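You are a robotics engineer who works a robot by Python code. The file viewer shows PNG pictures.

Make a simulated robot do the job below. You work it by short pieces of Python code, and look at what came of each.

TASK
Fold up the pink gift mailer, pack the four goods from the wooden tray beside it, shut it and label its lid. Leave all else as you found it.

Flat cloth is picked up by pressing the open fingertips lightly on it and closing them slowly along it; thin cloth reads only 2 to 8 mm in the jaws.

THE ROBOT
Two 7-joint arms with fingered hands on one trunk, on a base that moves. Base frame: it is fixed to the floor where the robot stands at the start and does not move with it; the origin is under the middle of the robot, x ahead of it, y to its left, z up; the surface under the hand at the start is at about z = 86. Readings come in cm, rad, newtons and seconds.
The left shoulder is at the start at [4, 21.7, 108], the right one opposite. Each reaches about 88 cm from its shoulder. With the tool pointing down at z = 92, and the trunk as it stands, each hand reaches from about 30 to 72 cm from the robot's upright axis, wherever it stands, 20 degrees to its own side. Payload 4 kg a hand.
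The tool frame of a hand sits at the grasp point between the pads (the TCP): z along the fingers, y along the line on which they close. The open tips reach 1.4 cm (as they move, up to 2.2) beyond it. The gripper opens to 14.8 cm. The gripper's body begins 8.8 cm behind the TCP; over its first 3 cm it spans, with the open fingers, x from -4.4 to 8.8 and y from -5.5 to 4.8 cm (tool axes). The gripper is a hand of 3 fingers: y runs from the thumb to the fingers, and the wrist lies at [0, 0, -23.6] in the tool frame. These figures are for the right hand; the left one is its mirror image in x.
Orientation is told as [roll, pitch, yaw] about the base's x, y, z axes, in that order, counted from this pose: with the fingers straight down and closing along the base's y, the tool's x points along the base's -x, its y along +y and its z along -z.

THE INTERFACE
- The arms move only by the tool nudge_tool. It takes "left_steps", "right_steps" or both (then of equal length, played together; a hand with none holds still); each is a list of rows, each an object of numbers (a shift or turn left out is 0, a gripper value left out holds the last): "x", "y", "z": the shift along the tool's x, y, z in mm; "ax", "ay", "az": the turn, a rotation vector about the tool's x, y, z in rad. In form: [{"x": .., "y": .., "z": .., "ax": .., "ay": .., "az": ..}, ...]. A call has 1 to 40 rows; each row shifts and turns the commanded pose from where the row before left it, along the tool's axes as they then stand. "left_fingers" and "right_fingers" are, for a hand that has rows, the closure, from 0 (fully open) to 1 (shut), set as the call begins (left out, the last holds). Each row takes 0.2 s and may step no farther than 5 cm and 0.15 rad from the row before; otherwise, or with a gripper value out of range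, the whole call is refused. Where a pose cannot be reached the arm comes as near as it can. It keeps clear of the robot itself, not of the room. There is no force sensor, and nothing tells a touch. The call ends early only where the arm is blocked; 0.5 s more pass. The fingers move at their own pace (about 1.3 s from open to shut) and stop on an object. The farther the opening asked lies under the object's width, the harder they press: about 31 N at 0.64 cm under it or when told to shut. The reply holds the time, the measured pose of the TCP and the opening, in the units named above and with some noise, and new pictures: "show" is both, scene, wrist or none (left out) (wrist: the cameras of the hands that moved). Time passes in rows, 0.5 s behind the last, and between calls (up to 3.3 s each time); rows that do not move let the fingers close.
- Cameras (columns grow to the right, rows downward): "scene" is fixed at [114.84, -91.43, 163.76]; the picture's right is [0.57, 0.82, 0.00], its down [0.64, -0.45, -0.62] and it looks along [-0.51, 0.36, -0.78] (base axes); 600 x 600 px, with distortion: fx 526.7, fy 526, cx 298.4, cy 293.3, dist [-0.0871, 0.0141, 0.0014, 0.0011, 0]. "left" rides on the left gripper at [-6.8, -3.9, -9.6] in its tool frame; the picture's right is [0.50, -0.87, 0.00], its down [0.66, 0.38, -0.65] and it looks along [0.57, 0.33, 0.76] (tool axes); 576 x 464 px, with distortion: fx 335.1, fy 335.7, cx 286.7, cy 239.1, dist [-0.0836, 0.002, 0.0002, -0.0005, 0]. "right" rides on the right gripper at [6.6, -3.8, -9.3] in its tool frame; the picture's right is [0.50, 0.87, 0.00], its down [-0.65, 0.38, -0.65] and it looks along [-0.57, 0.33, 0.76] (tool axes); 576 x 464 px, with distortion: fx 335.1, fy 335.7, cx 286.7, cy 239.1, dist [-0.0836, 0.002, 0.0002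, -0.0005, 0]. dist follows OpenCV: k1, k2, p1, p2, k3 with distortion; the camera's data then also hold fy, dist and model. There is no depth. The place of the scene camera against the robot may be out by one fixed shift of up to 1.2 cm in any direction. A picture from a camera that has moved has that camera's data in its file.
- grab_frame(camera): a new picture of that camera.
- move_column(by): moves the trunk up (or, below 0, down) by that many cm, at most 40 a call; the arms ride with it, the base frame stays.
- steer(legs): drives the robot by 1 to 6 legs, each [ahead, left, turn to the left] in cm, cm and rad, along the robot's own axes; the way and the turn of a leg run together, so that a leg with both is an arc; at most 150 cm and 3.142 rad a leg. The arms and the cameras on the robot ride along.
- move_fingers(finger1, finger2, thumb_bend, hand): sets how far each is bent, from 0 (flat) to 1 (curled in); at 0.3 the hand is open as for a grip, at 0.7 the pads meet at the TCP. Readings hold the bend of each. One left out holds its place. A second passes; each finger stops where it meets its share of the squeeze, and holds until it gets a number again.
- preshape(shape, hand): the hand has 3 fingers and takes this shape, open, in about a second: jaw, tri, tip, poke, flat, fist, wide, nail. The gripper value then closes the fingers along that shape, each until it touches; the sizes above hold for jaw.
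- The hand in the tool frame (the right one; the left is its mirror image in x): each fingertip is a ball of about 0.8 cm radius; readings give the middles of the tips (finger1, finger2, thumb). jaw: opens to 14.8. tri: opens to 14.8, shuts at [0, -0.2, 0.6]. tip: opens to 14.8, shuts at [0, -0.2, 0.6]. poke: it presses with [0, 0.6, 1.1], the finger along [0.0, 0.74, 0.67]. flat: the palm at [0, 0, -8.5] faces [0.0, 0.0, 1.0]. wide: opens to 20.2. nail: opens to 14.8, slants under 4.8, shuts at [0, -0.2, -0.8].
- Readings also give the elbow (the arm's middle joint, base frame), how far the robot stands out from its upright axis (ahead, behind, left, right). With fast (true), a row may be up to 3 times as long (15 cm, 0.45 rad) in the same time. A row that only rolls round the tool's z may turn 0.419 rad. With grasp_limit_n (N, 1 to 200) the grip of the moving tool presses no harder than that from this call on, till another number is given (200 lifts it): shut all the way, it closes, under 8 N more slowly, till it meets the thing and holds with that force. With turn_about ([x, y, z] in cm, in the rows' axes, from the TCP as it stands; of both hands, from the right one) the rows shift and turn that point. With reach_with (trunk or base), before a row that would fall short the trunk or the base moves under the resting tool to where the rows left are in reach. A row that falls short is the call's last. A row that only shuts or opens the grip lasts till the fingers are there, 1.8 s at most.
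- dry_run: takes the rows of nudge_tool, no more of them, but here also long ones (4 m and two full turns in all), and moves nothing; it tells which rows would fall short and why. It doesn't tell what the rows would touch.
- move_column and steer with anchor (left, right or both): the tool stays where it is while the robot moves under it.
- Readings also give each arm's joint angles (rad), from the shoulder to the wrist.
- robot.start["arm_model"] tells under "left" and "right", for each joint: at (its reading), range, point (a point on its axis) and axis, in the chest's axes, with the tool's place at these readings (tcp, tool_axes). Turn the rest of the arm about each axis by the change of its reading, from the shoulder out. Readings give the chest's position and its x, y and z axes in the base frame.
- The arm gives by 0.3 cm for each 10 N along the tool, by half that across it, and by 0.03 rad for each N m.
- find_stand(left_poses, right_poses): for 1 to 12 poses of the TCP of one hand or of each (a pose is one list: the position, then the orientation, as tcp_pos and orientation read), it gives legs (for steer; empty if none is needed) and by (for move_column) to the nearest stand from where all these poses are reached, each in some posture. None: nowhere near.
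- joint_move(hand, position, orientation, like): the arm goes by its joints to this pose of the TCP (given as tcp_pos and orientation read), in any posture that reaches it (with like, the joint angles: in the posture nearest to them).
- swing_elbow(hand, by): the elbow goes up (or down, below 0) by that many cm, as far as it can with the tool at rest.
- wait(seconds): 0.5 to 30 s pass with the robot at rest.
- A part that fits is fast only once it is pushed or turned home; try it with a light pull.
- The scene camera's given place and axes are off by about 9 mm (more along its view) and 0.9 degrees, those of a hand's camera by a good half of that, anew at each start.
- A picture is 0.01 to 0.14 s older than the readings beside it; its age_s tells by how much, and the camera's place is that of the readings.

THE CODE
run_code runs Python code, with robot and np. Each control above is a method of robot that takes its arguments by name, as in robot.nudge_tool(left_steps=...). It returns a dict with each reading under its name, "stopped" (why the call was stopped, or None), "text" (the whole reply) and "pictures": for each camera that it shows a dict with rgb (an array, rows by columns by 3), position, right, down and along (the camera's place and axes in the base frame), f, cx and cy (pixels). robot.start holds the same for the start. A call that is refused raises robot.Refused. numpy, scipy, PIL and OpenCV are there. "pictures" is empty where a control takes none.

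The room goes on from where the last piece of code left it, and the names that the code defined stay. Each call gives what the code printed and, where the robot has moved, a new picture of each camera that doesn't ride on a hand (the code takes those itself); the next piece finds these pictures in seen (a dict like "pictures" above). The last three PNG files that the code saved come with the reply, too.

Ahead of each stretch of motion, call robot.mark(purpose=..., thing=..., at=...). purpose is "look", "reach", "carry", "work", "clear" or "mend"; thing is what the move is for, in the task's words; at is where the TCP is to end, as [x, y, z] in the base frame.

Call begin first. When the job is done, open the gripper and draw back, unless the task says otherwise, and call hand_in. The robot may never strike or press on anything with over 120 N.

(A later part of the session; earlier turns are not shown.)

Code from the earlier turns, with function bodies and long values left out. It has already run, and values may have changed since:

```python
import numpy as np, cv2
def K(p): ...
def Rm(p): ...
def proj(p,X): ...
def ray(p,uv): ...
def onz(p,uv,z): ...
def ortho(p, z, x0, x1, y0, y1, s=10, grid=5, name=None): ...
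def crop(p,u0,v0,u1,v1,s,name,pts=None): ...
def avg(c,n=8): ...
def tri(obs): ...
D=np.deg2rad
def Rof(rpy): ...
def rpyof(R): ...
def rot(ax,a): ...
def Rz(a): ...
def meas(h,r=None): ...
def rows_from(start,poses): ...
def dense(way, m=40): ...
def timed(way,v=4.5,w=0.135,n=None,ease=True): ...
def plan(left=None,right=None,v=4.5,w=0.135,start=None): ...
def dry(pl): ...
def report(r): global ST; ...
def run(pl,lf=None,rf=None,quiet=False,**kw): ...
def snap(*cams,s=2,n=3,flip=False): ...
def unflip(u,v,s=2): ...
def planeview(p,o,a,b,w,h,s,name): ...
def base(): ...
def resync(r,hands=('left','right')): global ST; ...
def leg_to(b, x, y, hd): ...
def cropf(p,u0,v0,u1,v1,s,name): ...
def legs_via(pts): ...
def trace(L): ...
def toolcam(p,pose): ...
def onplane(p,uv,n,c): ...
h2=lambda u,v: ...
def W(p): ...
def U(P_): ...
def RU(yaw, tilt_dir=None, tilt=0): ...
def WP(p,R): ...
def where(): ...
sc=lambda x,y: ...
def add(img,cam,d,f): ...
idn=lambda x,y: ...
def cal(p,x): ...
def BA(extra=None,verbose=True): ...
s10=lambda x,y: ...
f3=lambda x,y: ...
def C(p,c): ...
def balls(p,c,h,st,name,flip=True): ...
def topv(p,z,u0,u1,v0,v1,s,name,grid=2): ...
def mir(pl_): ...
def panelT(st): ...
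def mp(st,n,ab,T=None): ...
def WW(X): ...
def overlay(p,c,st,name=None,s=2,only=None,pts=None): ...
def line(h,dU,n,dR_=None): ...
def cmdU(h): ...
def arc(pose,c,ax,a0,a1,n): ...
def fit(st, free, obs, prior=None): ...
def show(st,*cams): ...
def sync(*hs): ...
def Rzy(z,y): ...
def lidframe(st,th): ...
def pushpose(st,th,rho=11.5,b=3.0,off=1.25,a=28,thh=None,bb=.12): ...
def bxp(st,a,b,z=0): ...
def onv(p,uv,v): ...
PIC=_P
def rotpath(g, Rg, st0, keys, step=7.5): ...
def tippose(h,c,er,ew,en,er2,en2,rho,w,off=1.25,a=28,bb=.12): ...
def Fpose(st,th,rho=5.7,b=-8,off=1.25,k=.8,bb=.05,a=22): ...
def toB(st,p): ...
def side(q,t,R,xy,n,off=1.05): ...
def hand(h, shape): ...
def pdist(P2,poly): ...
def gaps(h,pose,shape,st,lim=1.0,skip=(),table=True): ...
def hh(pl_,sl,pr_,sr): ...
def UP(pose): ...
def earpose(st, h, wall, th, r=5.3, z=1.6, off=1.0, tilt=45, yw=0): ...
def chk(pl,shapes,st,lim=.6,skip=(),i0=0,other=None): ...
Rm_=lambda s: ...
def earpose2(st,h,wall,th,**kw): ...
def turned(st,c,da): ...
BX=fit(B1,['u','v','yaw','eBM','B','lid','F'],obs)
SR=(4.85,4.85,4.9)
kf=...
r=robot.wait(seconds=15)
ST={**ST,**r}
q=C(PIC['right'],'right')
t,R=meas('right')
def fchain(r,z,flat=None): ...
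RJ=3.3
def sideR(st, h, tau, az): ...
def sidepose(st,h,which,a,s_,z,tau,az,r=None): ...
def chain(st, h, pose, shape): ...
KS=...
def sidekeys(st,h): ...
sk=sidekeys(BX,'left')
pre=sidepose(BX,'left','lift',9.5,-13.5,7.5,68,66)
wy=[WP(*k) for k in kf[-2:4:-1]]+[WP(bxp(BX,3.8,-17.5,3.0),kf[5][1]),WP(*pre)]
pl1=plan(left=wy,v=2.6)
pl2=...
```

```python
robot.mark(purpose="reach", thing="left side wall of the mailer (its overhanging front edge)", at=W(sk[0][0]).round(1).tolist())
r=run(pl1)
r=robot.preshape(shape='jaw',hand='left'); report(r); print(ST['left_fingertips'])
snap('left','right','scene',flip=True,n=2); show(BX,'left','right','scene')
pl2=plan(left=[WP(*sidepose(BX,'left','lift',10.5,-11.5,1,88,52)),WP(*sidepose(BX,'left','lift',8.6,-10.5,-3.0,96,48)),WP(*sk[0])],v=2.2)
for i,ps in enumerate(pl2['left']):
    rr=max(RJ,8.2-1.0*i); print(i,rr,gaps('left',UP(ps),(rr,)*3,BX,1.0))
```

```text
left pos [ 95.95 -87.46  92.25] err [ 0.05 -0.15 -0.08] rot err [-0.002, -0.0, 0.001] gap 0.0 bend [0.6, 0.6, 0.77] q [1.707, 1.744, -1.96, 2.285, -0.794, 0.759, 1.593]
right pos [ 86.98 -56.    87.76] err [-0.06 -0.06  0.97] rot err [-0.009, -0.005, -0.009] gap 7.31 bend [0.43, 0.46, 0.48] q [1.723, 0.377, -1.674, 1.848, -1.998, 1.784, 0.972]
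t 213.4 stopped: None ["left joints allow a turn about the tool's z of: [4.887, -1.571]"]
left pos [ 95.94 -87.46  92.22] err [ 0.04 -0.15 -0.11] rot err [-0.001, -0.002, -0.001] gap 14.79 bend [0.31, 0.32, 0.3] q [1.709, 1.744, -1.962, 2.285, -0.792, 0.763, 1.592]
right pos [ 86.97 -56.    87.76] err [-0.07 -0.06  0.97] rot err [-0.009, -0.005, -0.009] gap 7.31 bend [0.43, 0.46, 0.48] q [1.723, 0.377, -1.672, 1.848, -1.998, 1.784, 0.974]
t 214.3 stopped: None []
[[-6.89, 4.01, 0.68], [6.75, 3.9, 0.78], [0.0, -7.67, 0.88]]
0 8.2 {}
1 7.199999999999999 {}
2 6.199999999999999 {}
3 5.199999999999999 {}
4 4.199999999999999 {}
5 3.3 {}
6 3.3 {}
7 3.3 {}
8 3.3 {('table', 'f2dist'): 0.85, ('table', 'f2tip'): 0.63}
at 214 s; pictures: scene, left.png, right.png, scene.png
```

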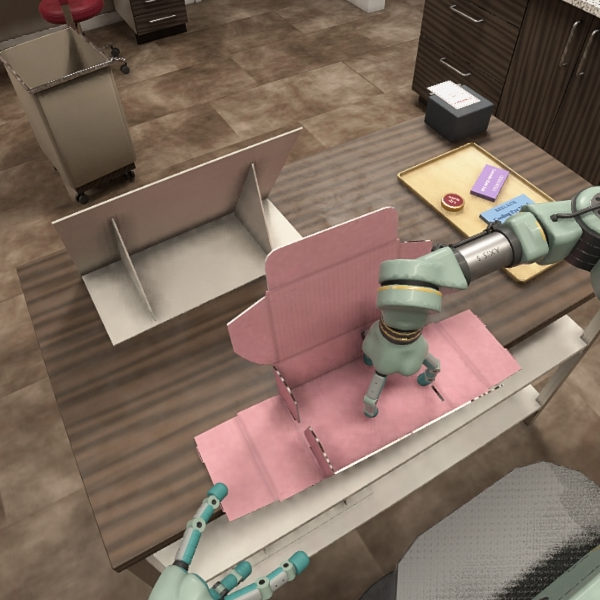

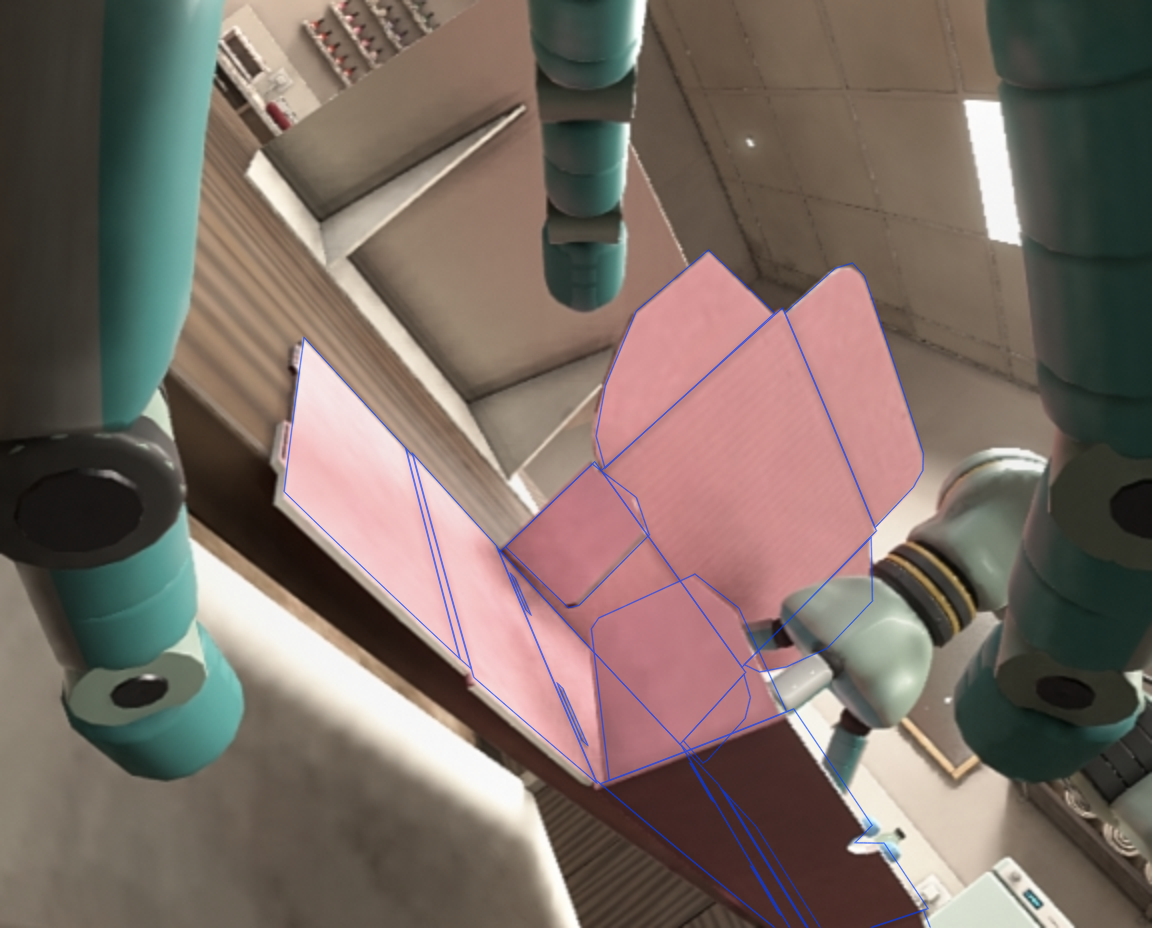

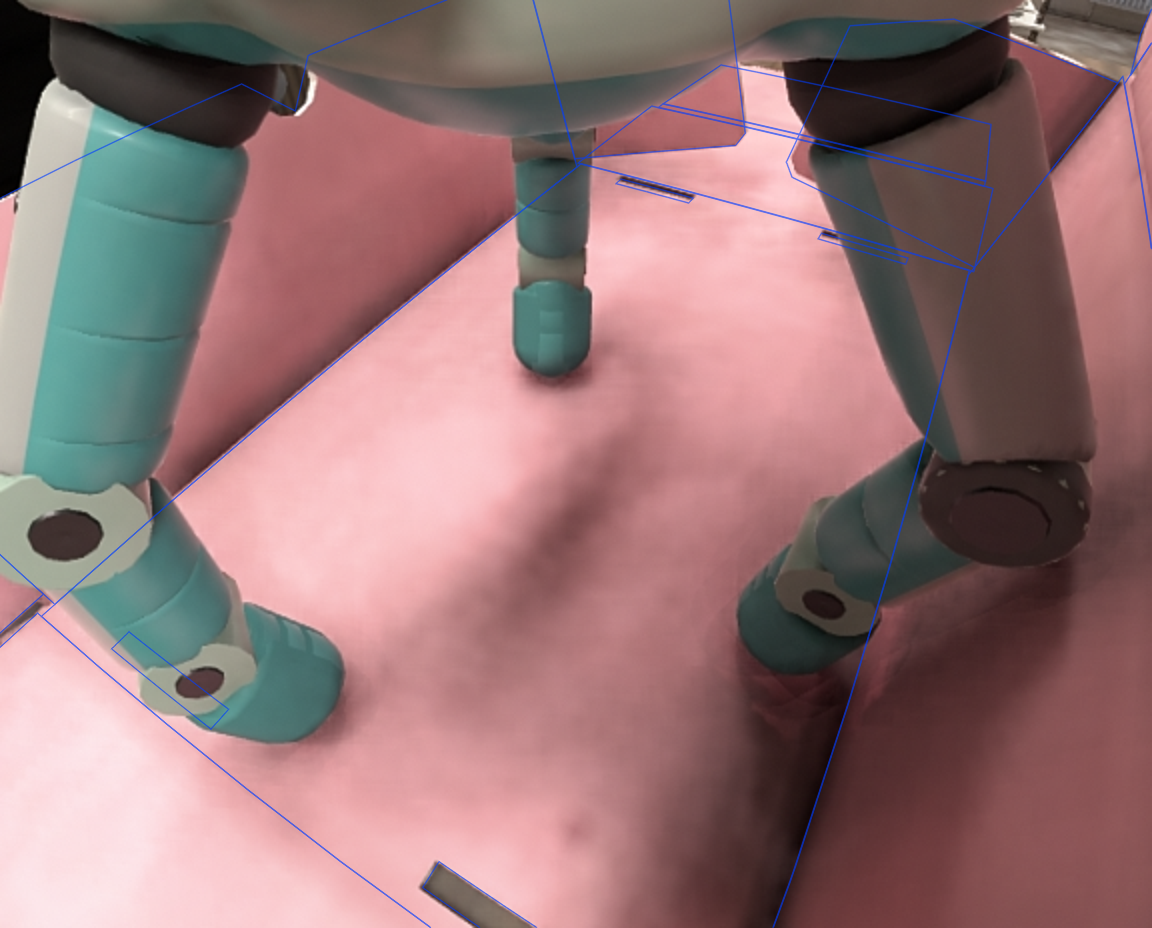

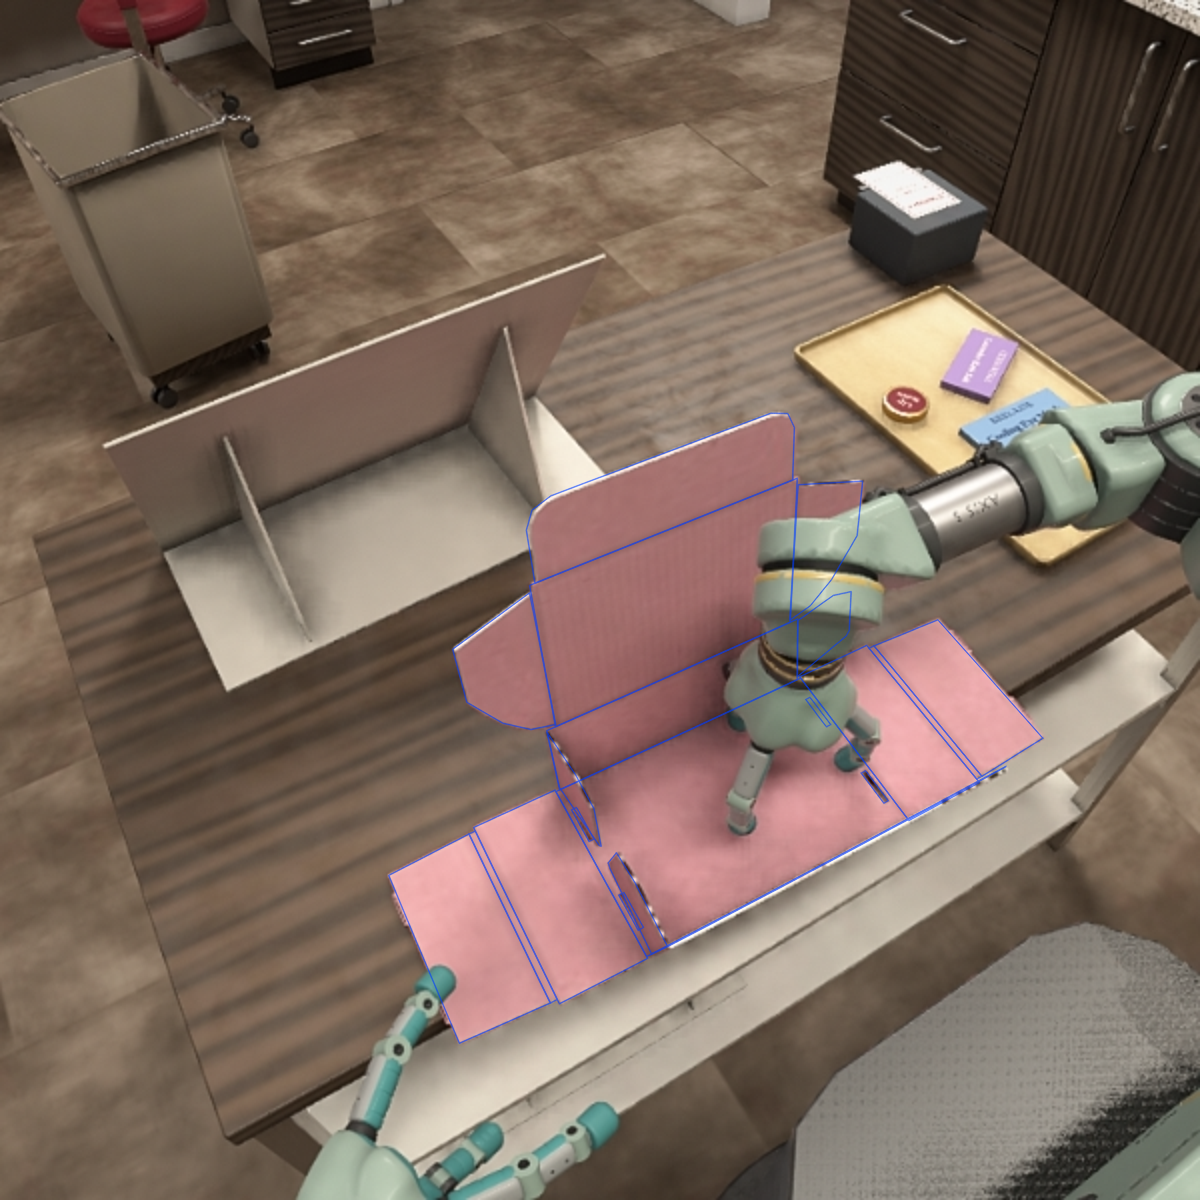

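```python
r=run(pl2,lf=.66); print(ST['left_fingertips'])
snap('left','scene',flip=True,n=2); show(BX,'left','scene')
p,R=meas('left'); print(toB(BX,U(p+np.array(ST['left_fingertips'])@R.T)))
```

```text
left pos [ 92.36 -82.18  81.1 ] err [-0.07 -0.16 -0.03] rot err [0.003, 0.003, -0.001] gap 4.98 bend [0.56, 0.57, 0.56] q [1.063, 1.227, -2.22, 2.04, 0.805, 1.173, -0.649]
right pos [ 86.97 -56.    87.76] err [-0.07 -0.06  0.97] rot err [-0.009, -0.005, -0.009] gap 7.32 bend [0.43, 0.46, 0.48] q [1.717, 0.377, -1.676, 1.85, -2.004, 1.78, 0.979]
t 217.3 stopped: None ["left joints allow a turn about the tool's z of: [2.618, -3.665]"]
[[-2.89, 1.59, 0.52], [2.9, 1.61, 0.6], [-0.04, -3.27, 0.71]]
[[ 10.28 -18.53  -3.4 ]
 [  5.93 -22.34  -3.36]
 [  7.63 -19.84  -8.19]]
at 217 s; pictures: scene, left.png, scene.png
```

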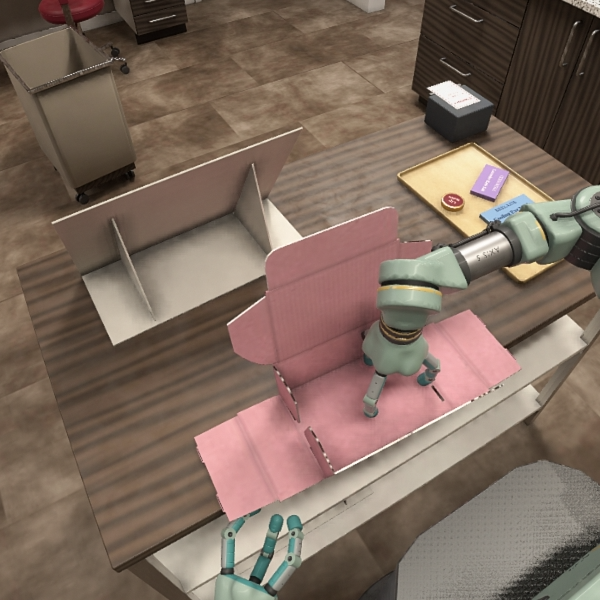

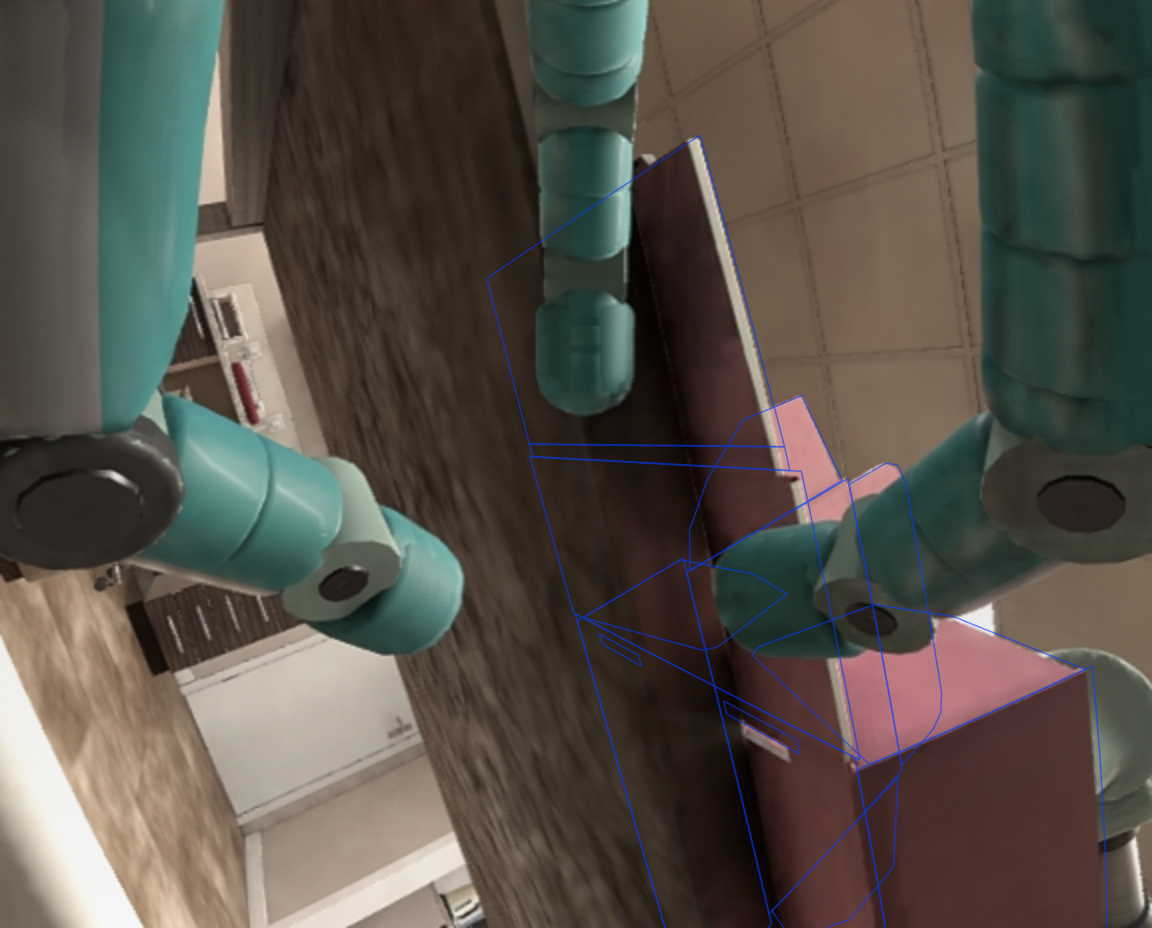

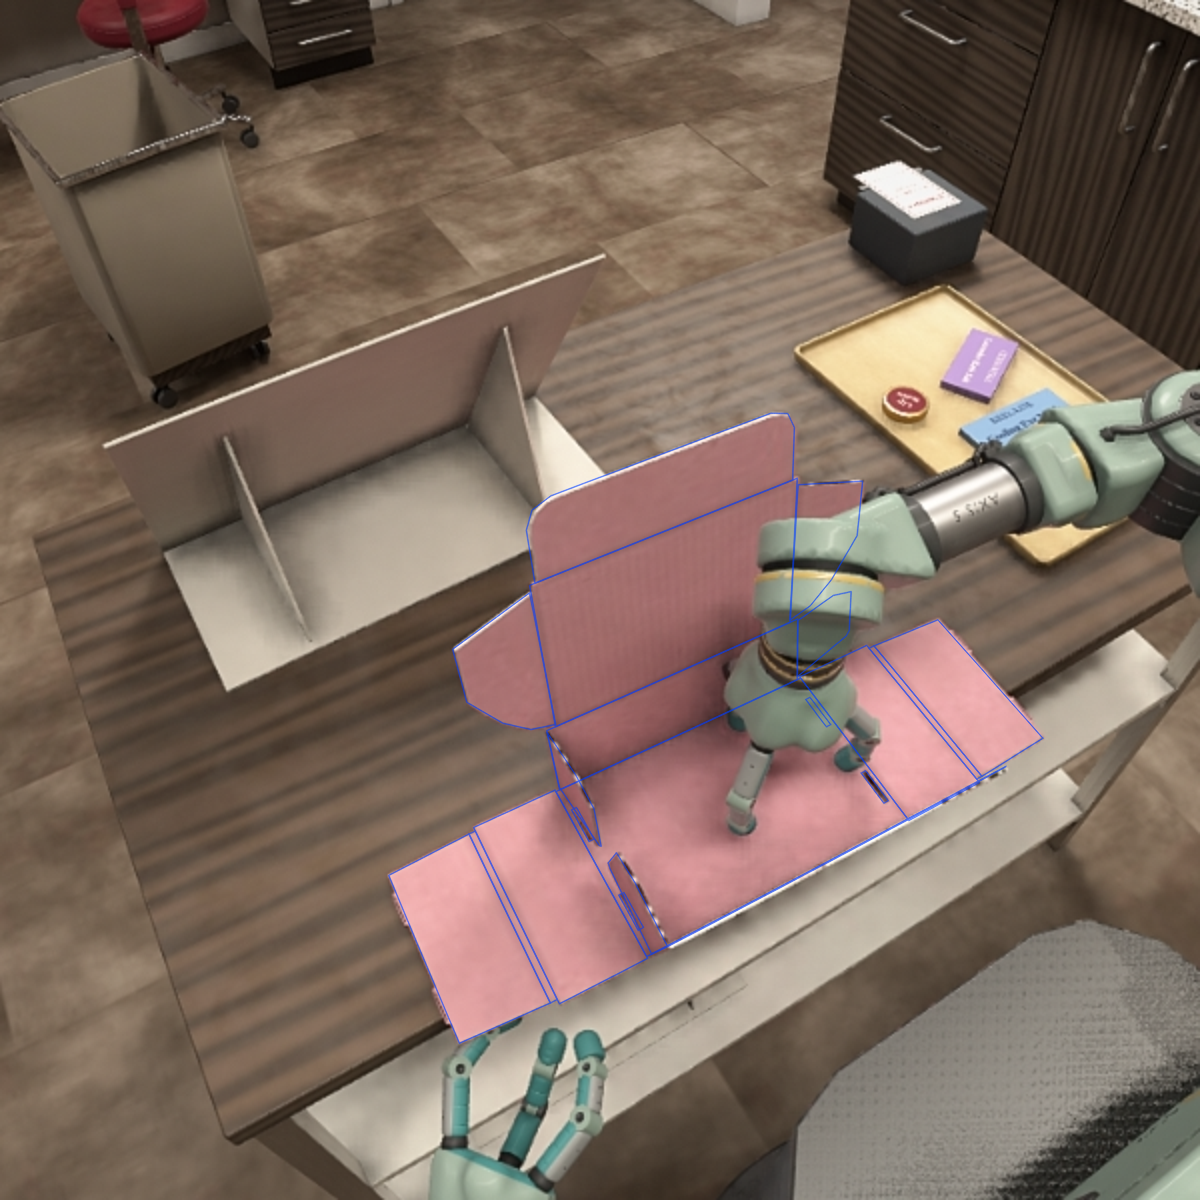

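```python
pl=plan(left=[WP(*k) for k in sk[1:7]],v=1.5,w=.11); print(len(pl['left'])); _=dry(pl)
if 'every row' in _['text']:
    robot.mark(purpose="work", thing="left side wall of the mailer", at=pl['left'][-1][0].round(1).tolist())
    r=run(pl); print(ST['left_fingertips']); BX.update(oM=88,sM=17,iM=17)
    snap('left','right','scene',flip=True,n=2); show(BX,'left','right','scene')
```

```text
18
every row is in reach
left fingertips at the last pose, as now bent (base frame): [[88.9, -72.6, 96.7], [83.1, -71.7, 96.7], [85.8, -73.7, 92.0]]
left pos [ 85.78 -73.34  95.32] err [-0.07 -0.19 -0.04] rot err [0.007, 0.002, 0.002] gap 5.02 bend [0.56, 0.56, 0.56] q [1.85, 1.012, -2.154, 1.862, -0.265, 0.909, 1.107]
right pos [ 86.97 -56.    87.76] err [-0.07 -0.06  0.97] rot err [-0.009, -0.005, -0.009] gap 7.33 bend [0.43, 0.46, 0.48] q [1.724, 0.379, -1.672, 1.854, -1.998, 1.785, 0.977]
t 221.5 stopped: None ["left joints allow a turn about the tool's z of: [4.712, -2.269]"]
[[-2.89, 1.59, 0.52], [2.85, 1.69, 0.68], [-0.04, -3.27, 0.71]]
at 222 s; pictures: scene, left.png, right.png, scene.png
```

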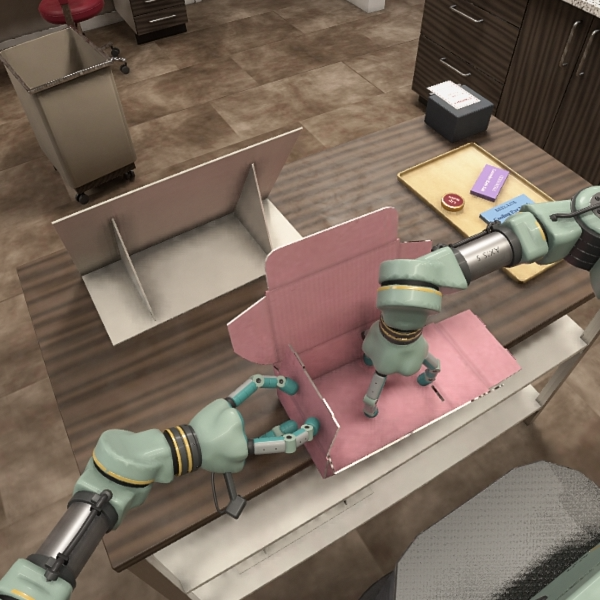

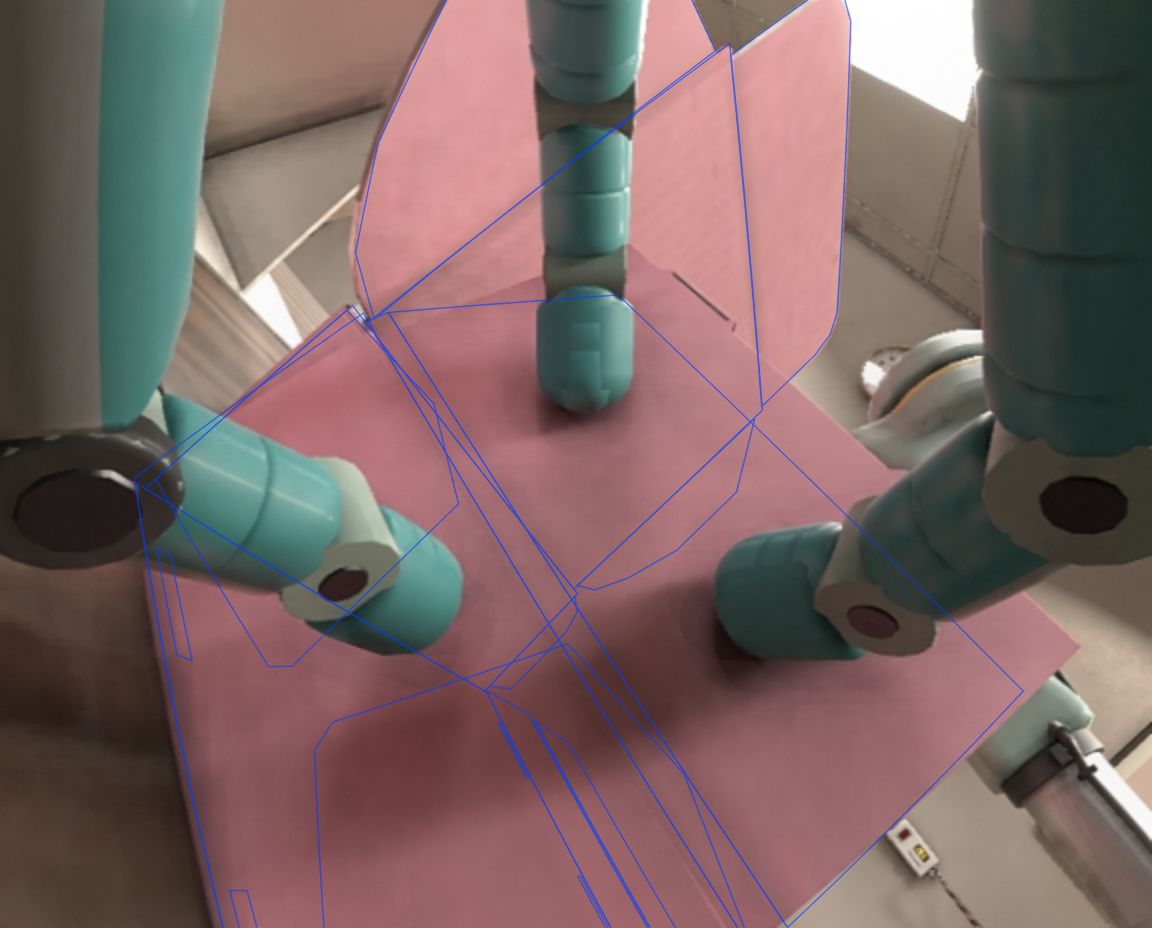

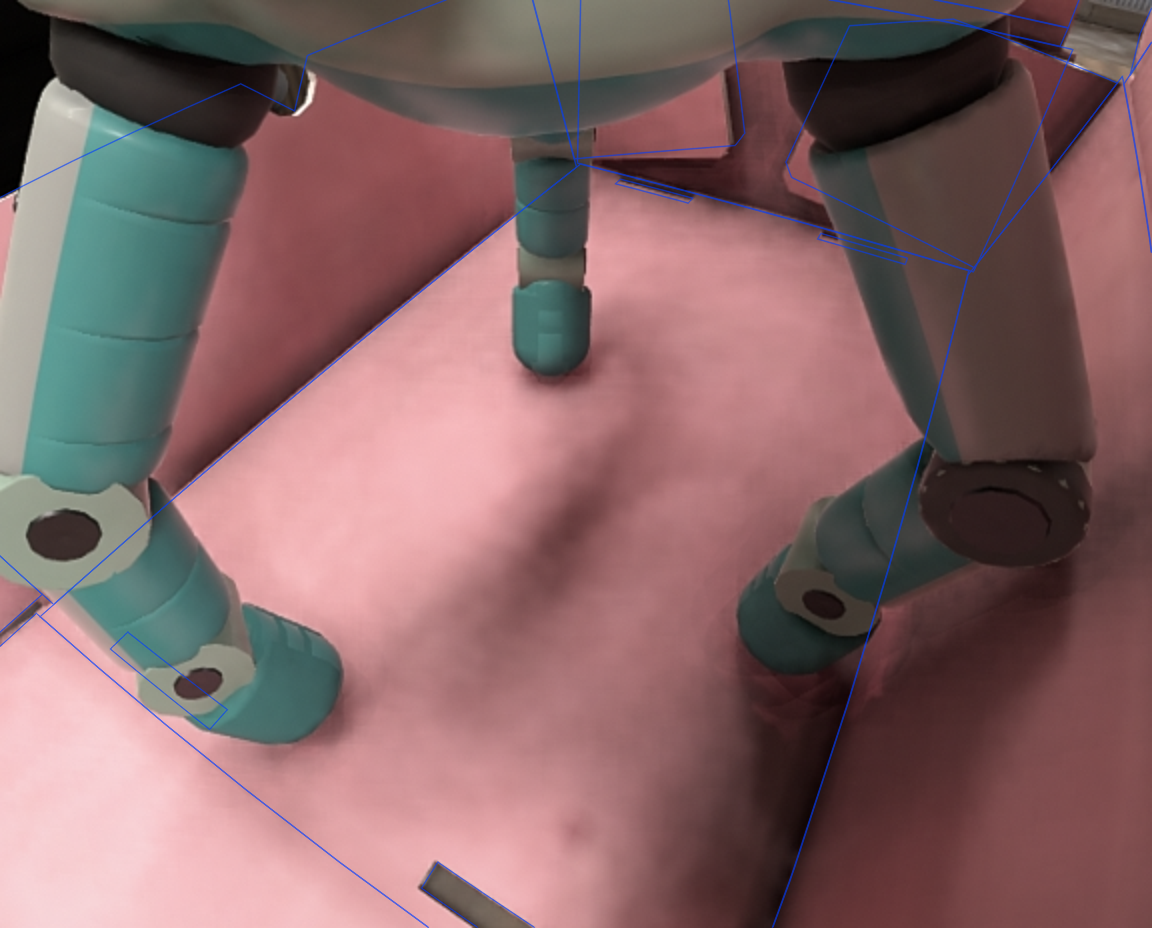

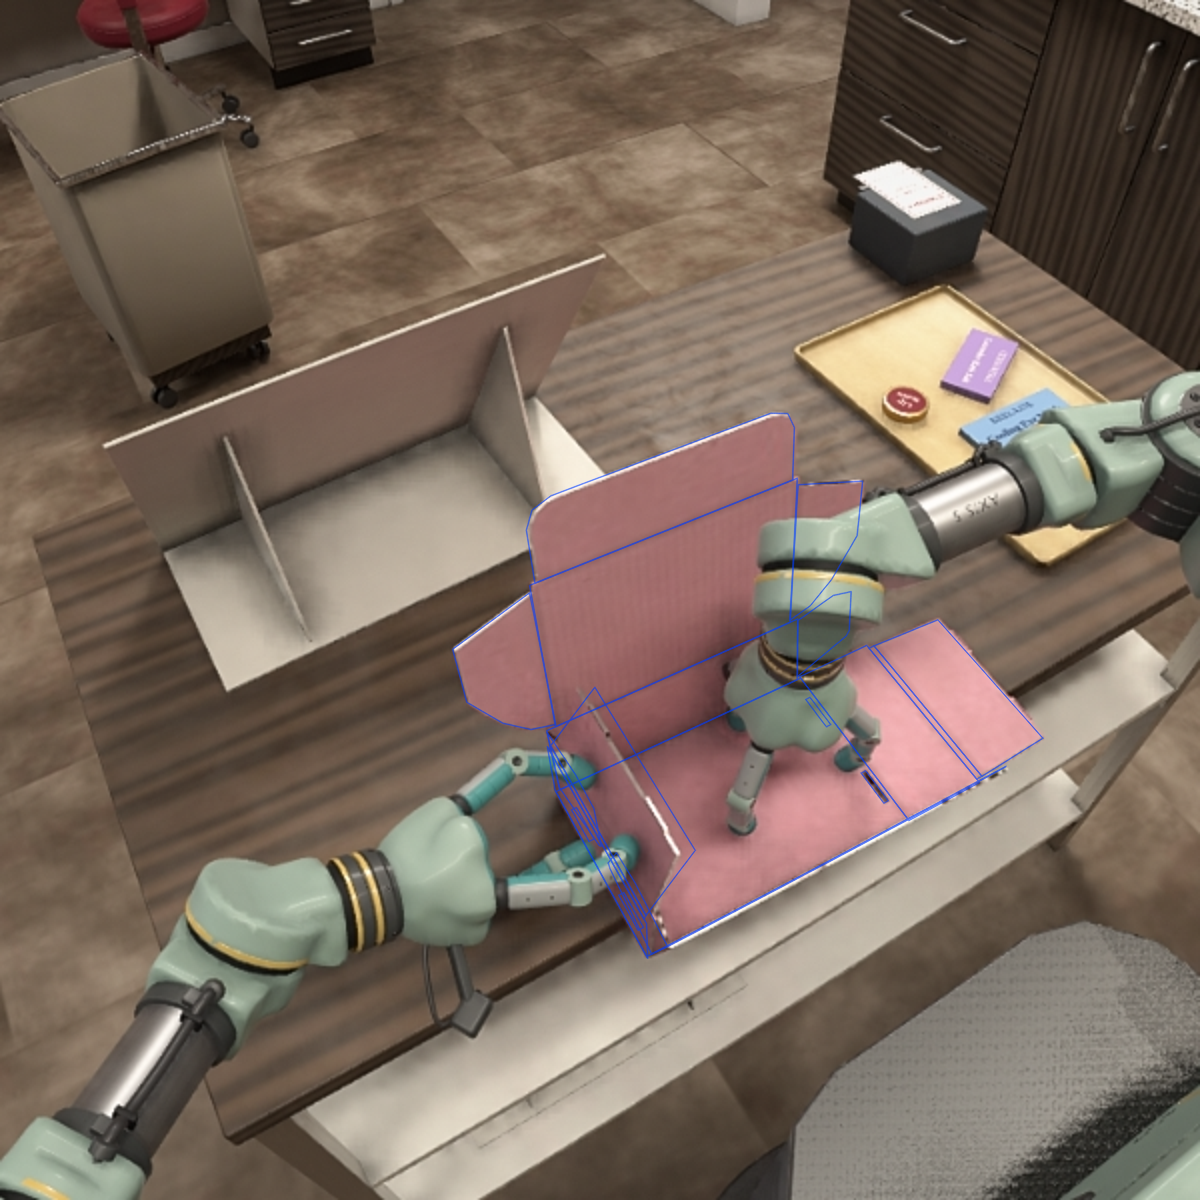

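```python
ks2=[sidepose(BX,'left','th',.6,-1.2,5.9,t,90) for t in (55,38,20,0)]
pl=plan(left=[WP(*k) for k in ks2],v=1.2,w=.11); print(len(pl['left'])); _=dry(pl)
if 'every row' in _['text']:
    robot.mark(purpose="work", thing="left inner wall of the mailer", at=pl['left'][-1][0].round(1).tolist())
    r=run(pl); print(ST['left_fingertips']); BX.update(oM=88,sM=66,iM=66,F=84,B=84)
    snap('left','right','scene',flip=True,n=2); show(BX,'left','right','scene')
```

```text
13
every row is in reach
left fingertips at the last pose, as now bent (base frame): [[89.4, -69.1, 92.0], [83.6, -68.2, 92.0], [85.8, -73.6, 92.0]]
left pos [ 86.25 -69.92  95.1 ] err [-0.03  0.31  2.46] rot err [0.041, 0.008, 0.0] gap 5.16 bend [0.58, 0.58, 0.56] q [2.292, 0.354, -2.244, 1.892, -1.304, 1.223, 2.321]
right pos [ 87.   -56.03  87.72] err [-0.04 -0.09  0.93] rot err [-0.008, 0.0, -0.01] gap 7.22 bend [0.44, 0.46, 0.48] q [1.716, 0.374, -1.677, 1.841, -2.004, 1.778, 0.974]
t 224.8 stopped: None ["left joints allow a turn about the tool's z of: [5.411, -0.698]"]
[[-2.86, 1.23, 0.27], [2.86, 1.2, 0.39], [-0.04, -3.27, 0.71]]
at 225 s; pictures: scene, left.png, right.png, scene.png
```

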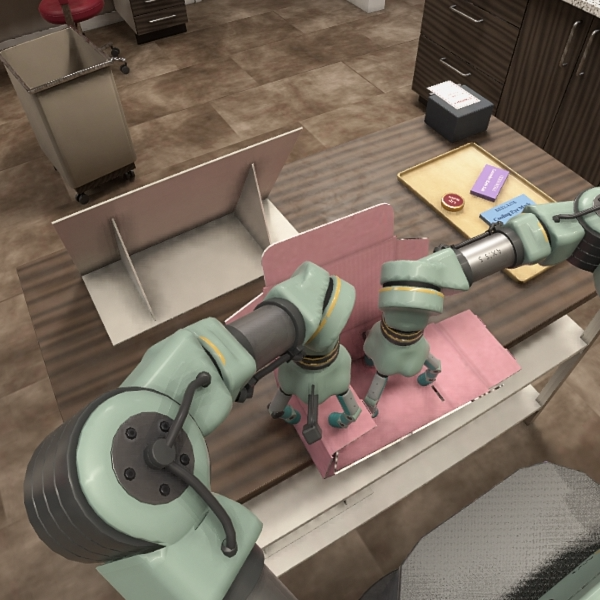

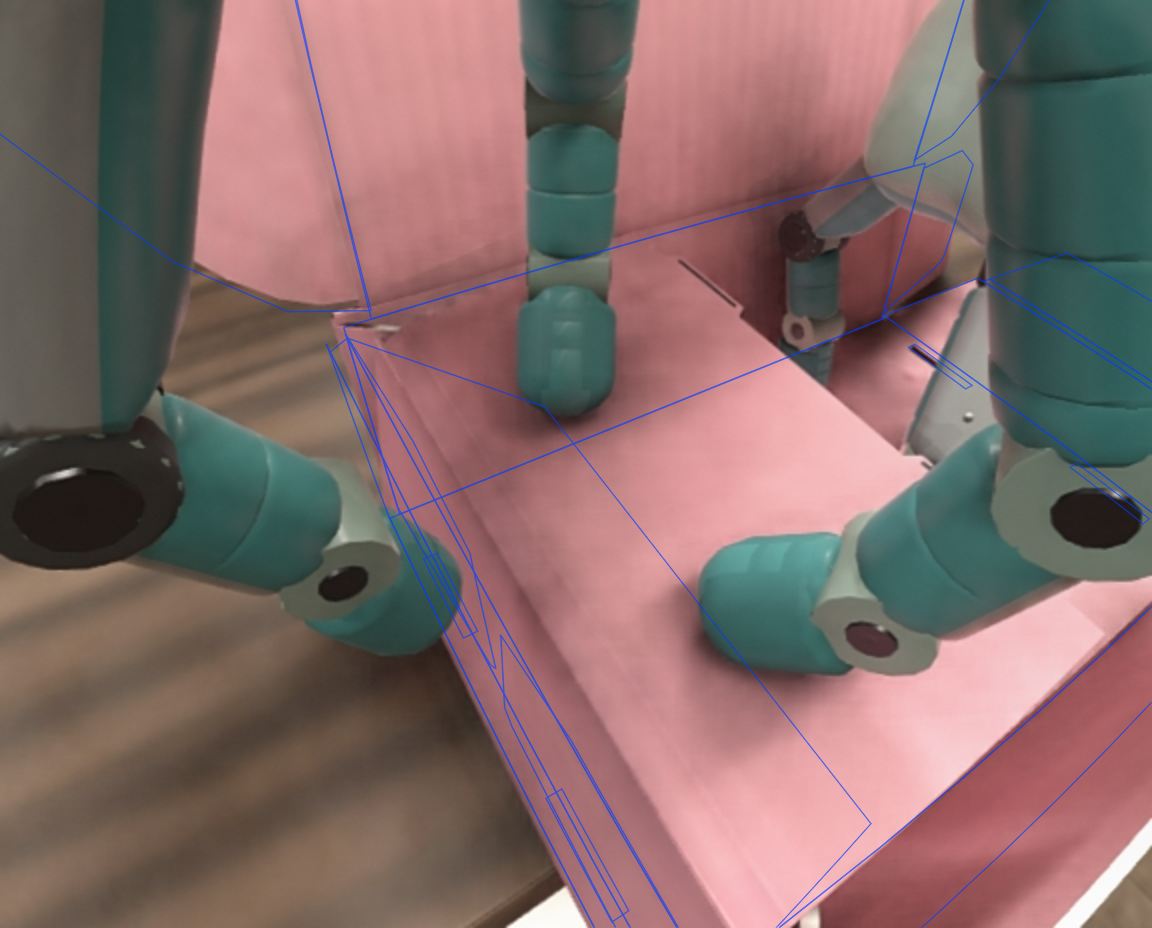

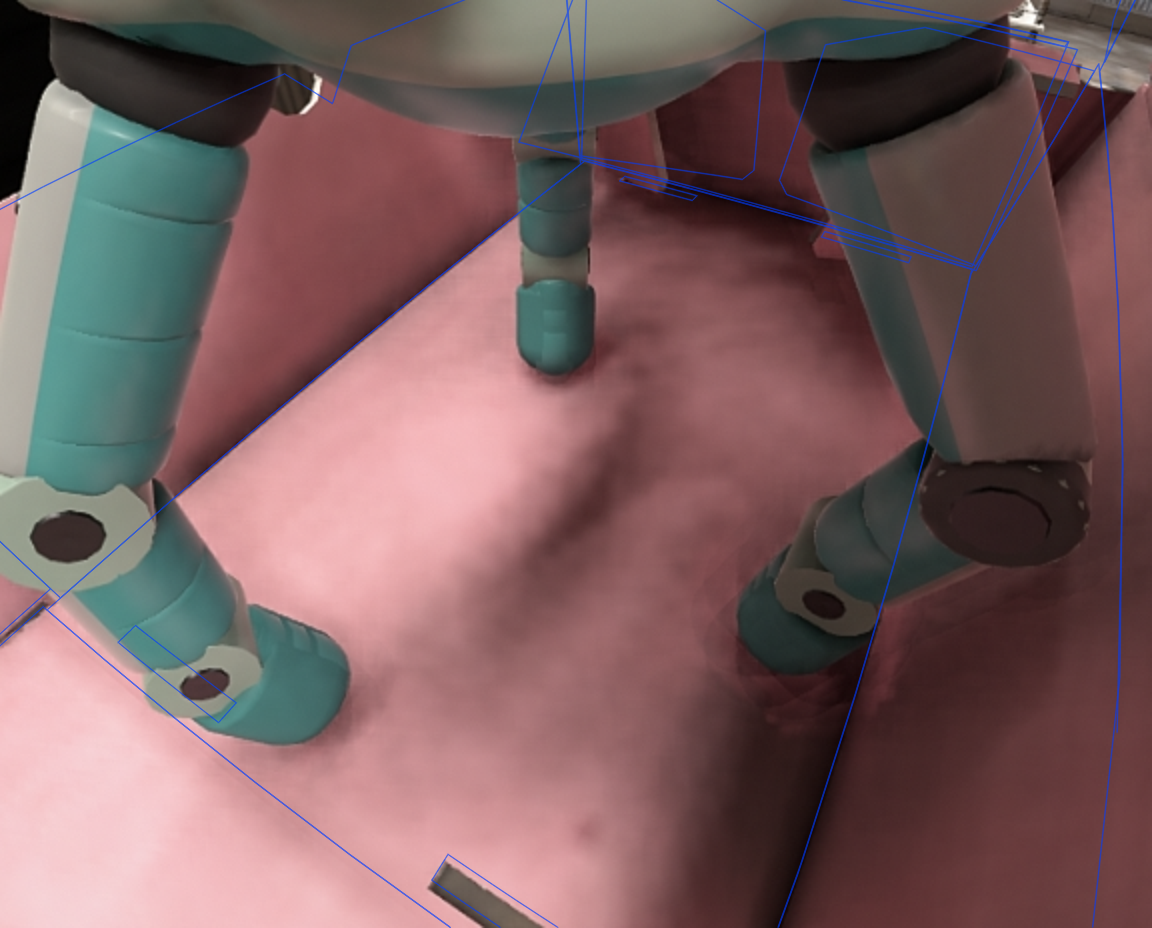

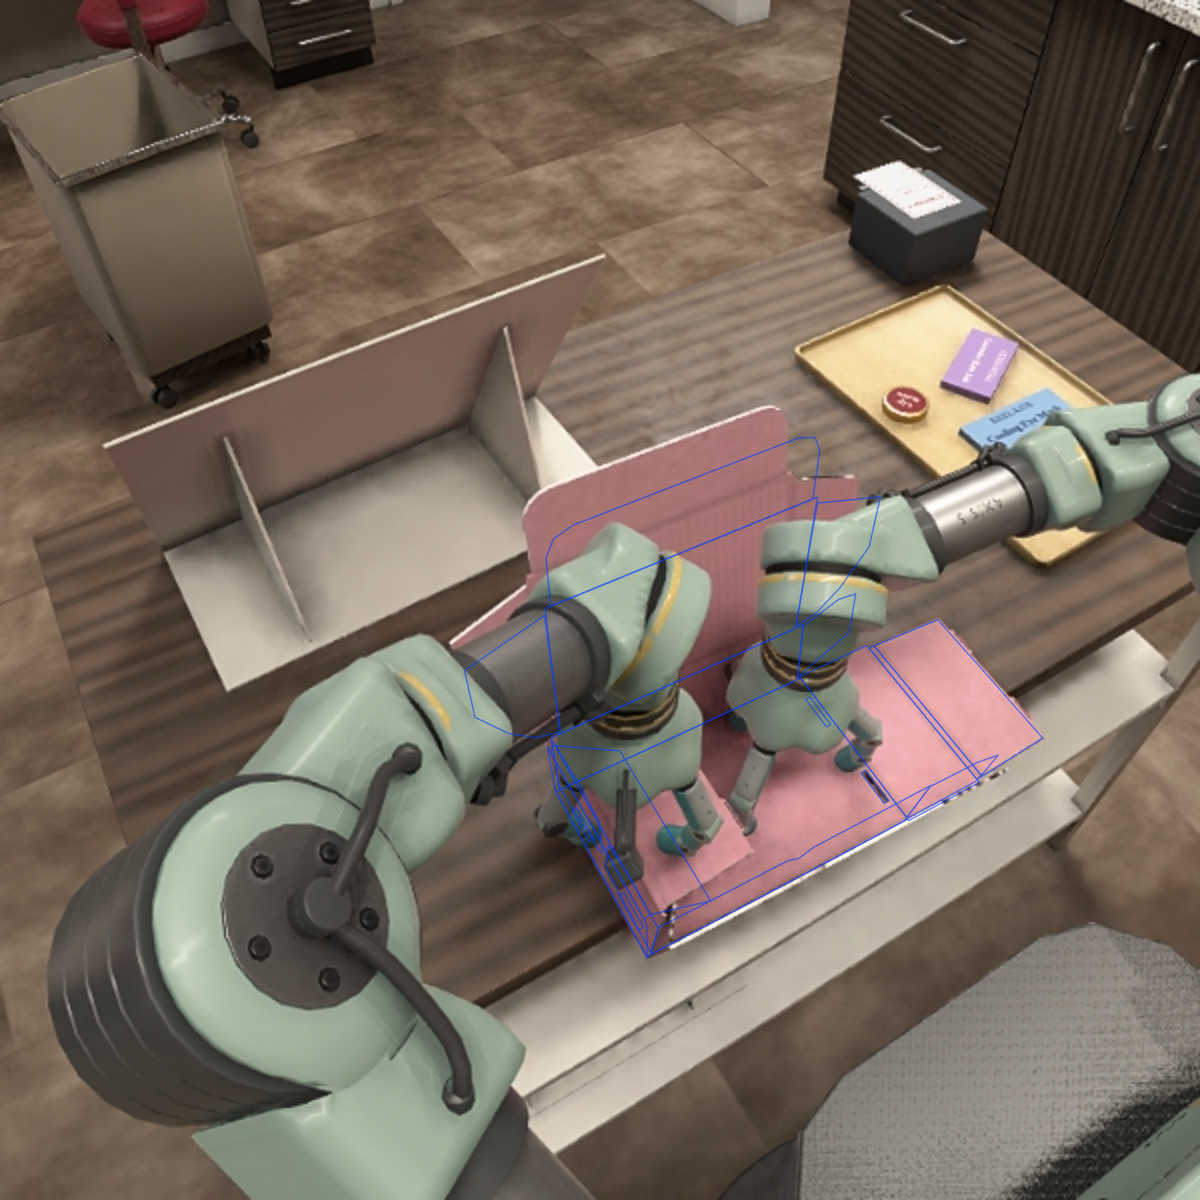

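```python
ks3=[sidepose(BX,'left','th',.6,-1.3,6.0,t,90) for t in (20,38,55,70)]+[sidepose(BX,'left','th',0,-4.5,5.9,72,90),sidepose(BX,'left','th',-2.5,-8.5,5.9,72,92)]
pl=plan(left=[WP(*k) for k in ks3],v=1.8,w=.14); print(len(pl['left'])); _=dry(pl)
if 'every row' in _['text']:
    robot.mark(purpose="mend", thing="left side wall of the mailer (free the jammed inner wall)", at=pl['left'][-1][0].round(1).tolist())
    r=run(pl); print(ST['left_fingertips']); BX.update(oM=50,sM=24,iM=24,F=72,B=75,eFM=92,eBM=92)
    snap('left','right','scene',flip=True,n=2); show(BX,'left','right','scene')
```

```text
15
every row is in reach
left fingertips at the last pose, as now bent (base frame): [[84.7, -79.7, 96.4], [79.0, -78.7, 96.4], [81.7, -80.3, 92.0]]
left pos [ 85.79 -70.16  95.71] err [4.03 9.67 0.35] rot err [-1.186, 0.197, 0.031] gap 4.23 bend [0.55, 0.54, 0.56] q [2.302, 0.37, -2.234, 1.888, -1.29, 1.244, 2.293]
right pos [ 86.71 -56.09  87.68] err [-0.33 -0.15  0.89] rot err [-0.009, -0.008, -0.011] gap 7.65 bend [0.41, 0.46, 0.48] q [1.721, 0.374, -1.674, 1.845, -1.997, 1.782, 0.972]
t 225.6 stopped: stopped in row 2 (left hand): the arm was blocked; the commanded pose is now the measured one ["left joints allow a turn about the tool's z of: [5.236, -0.873]", 'stopped in row 2 (left hand): the arm was blocked; the commanded pose is now the measured one']
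[[-2.95, 1.53, 1.0], [2.82, 2.3, 0.85], [-0.04, -3.27, 0.71]]
at 226 s; pictures: scene, left.png, right.png, scene.png
```

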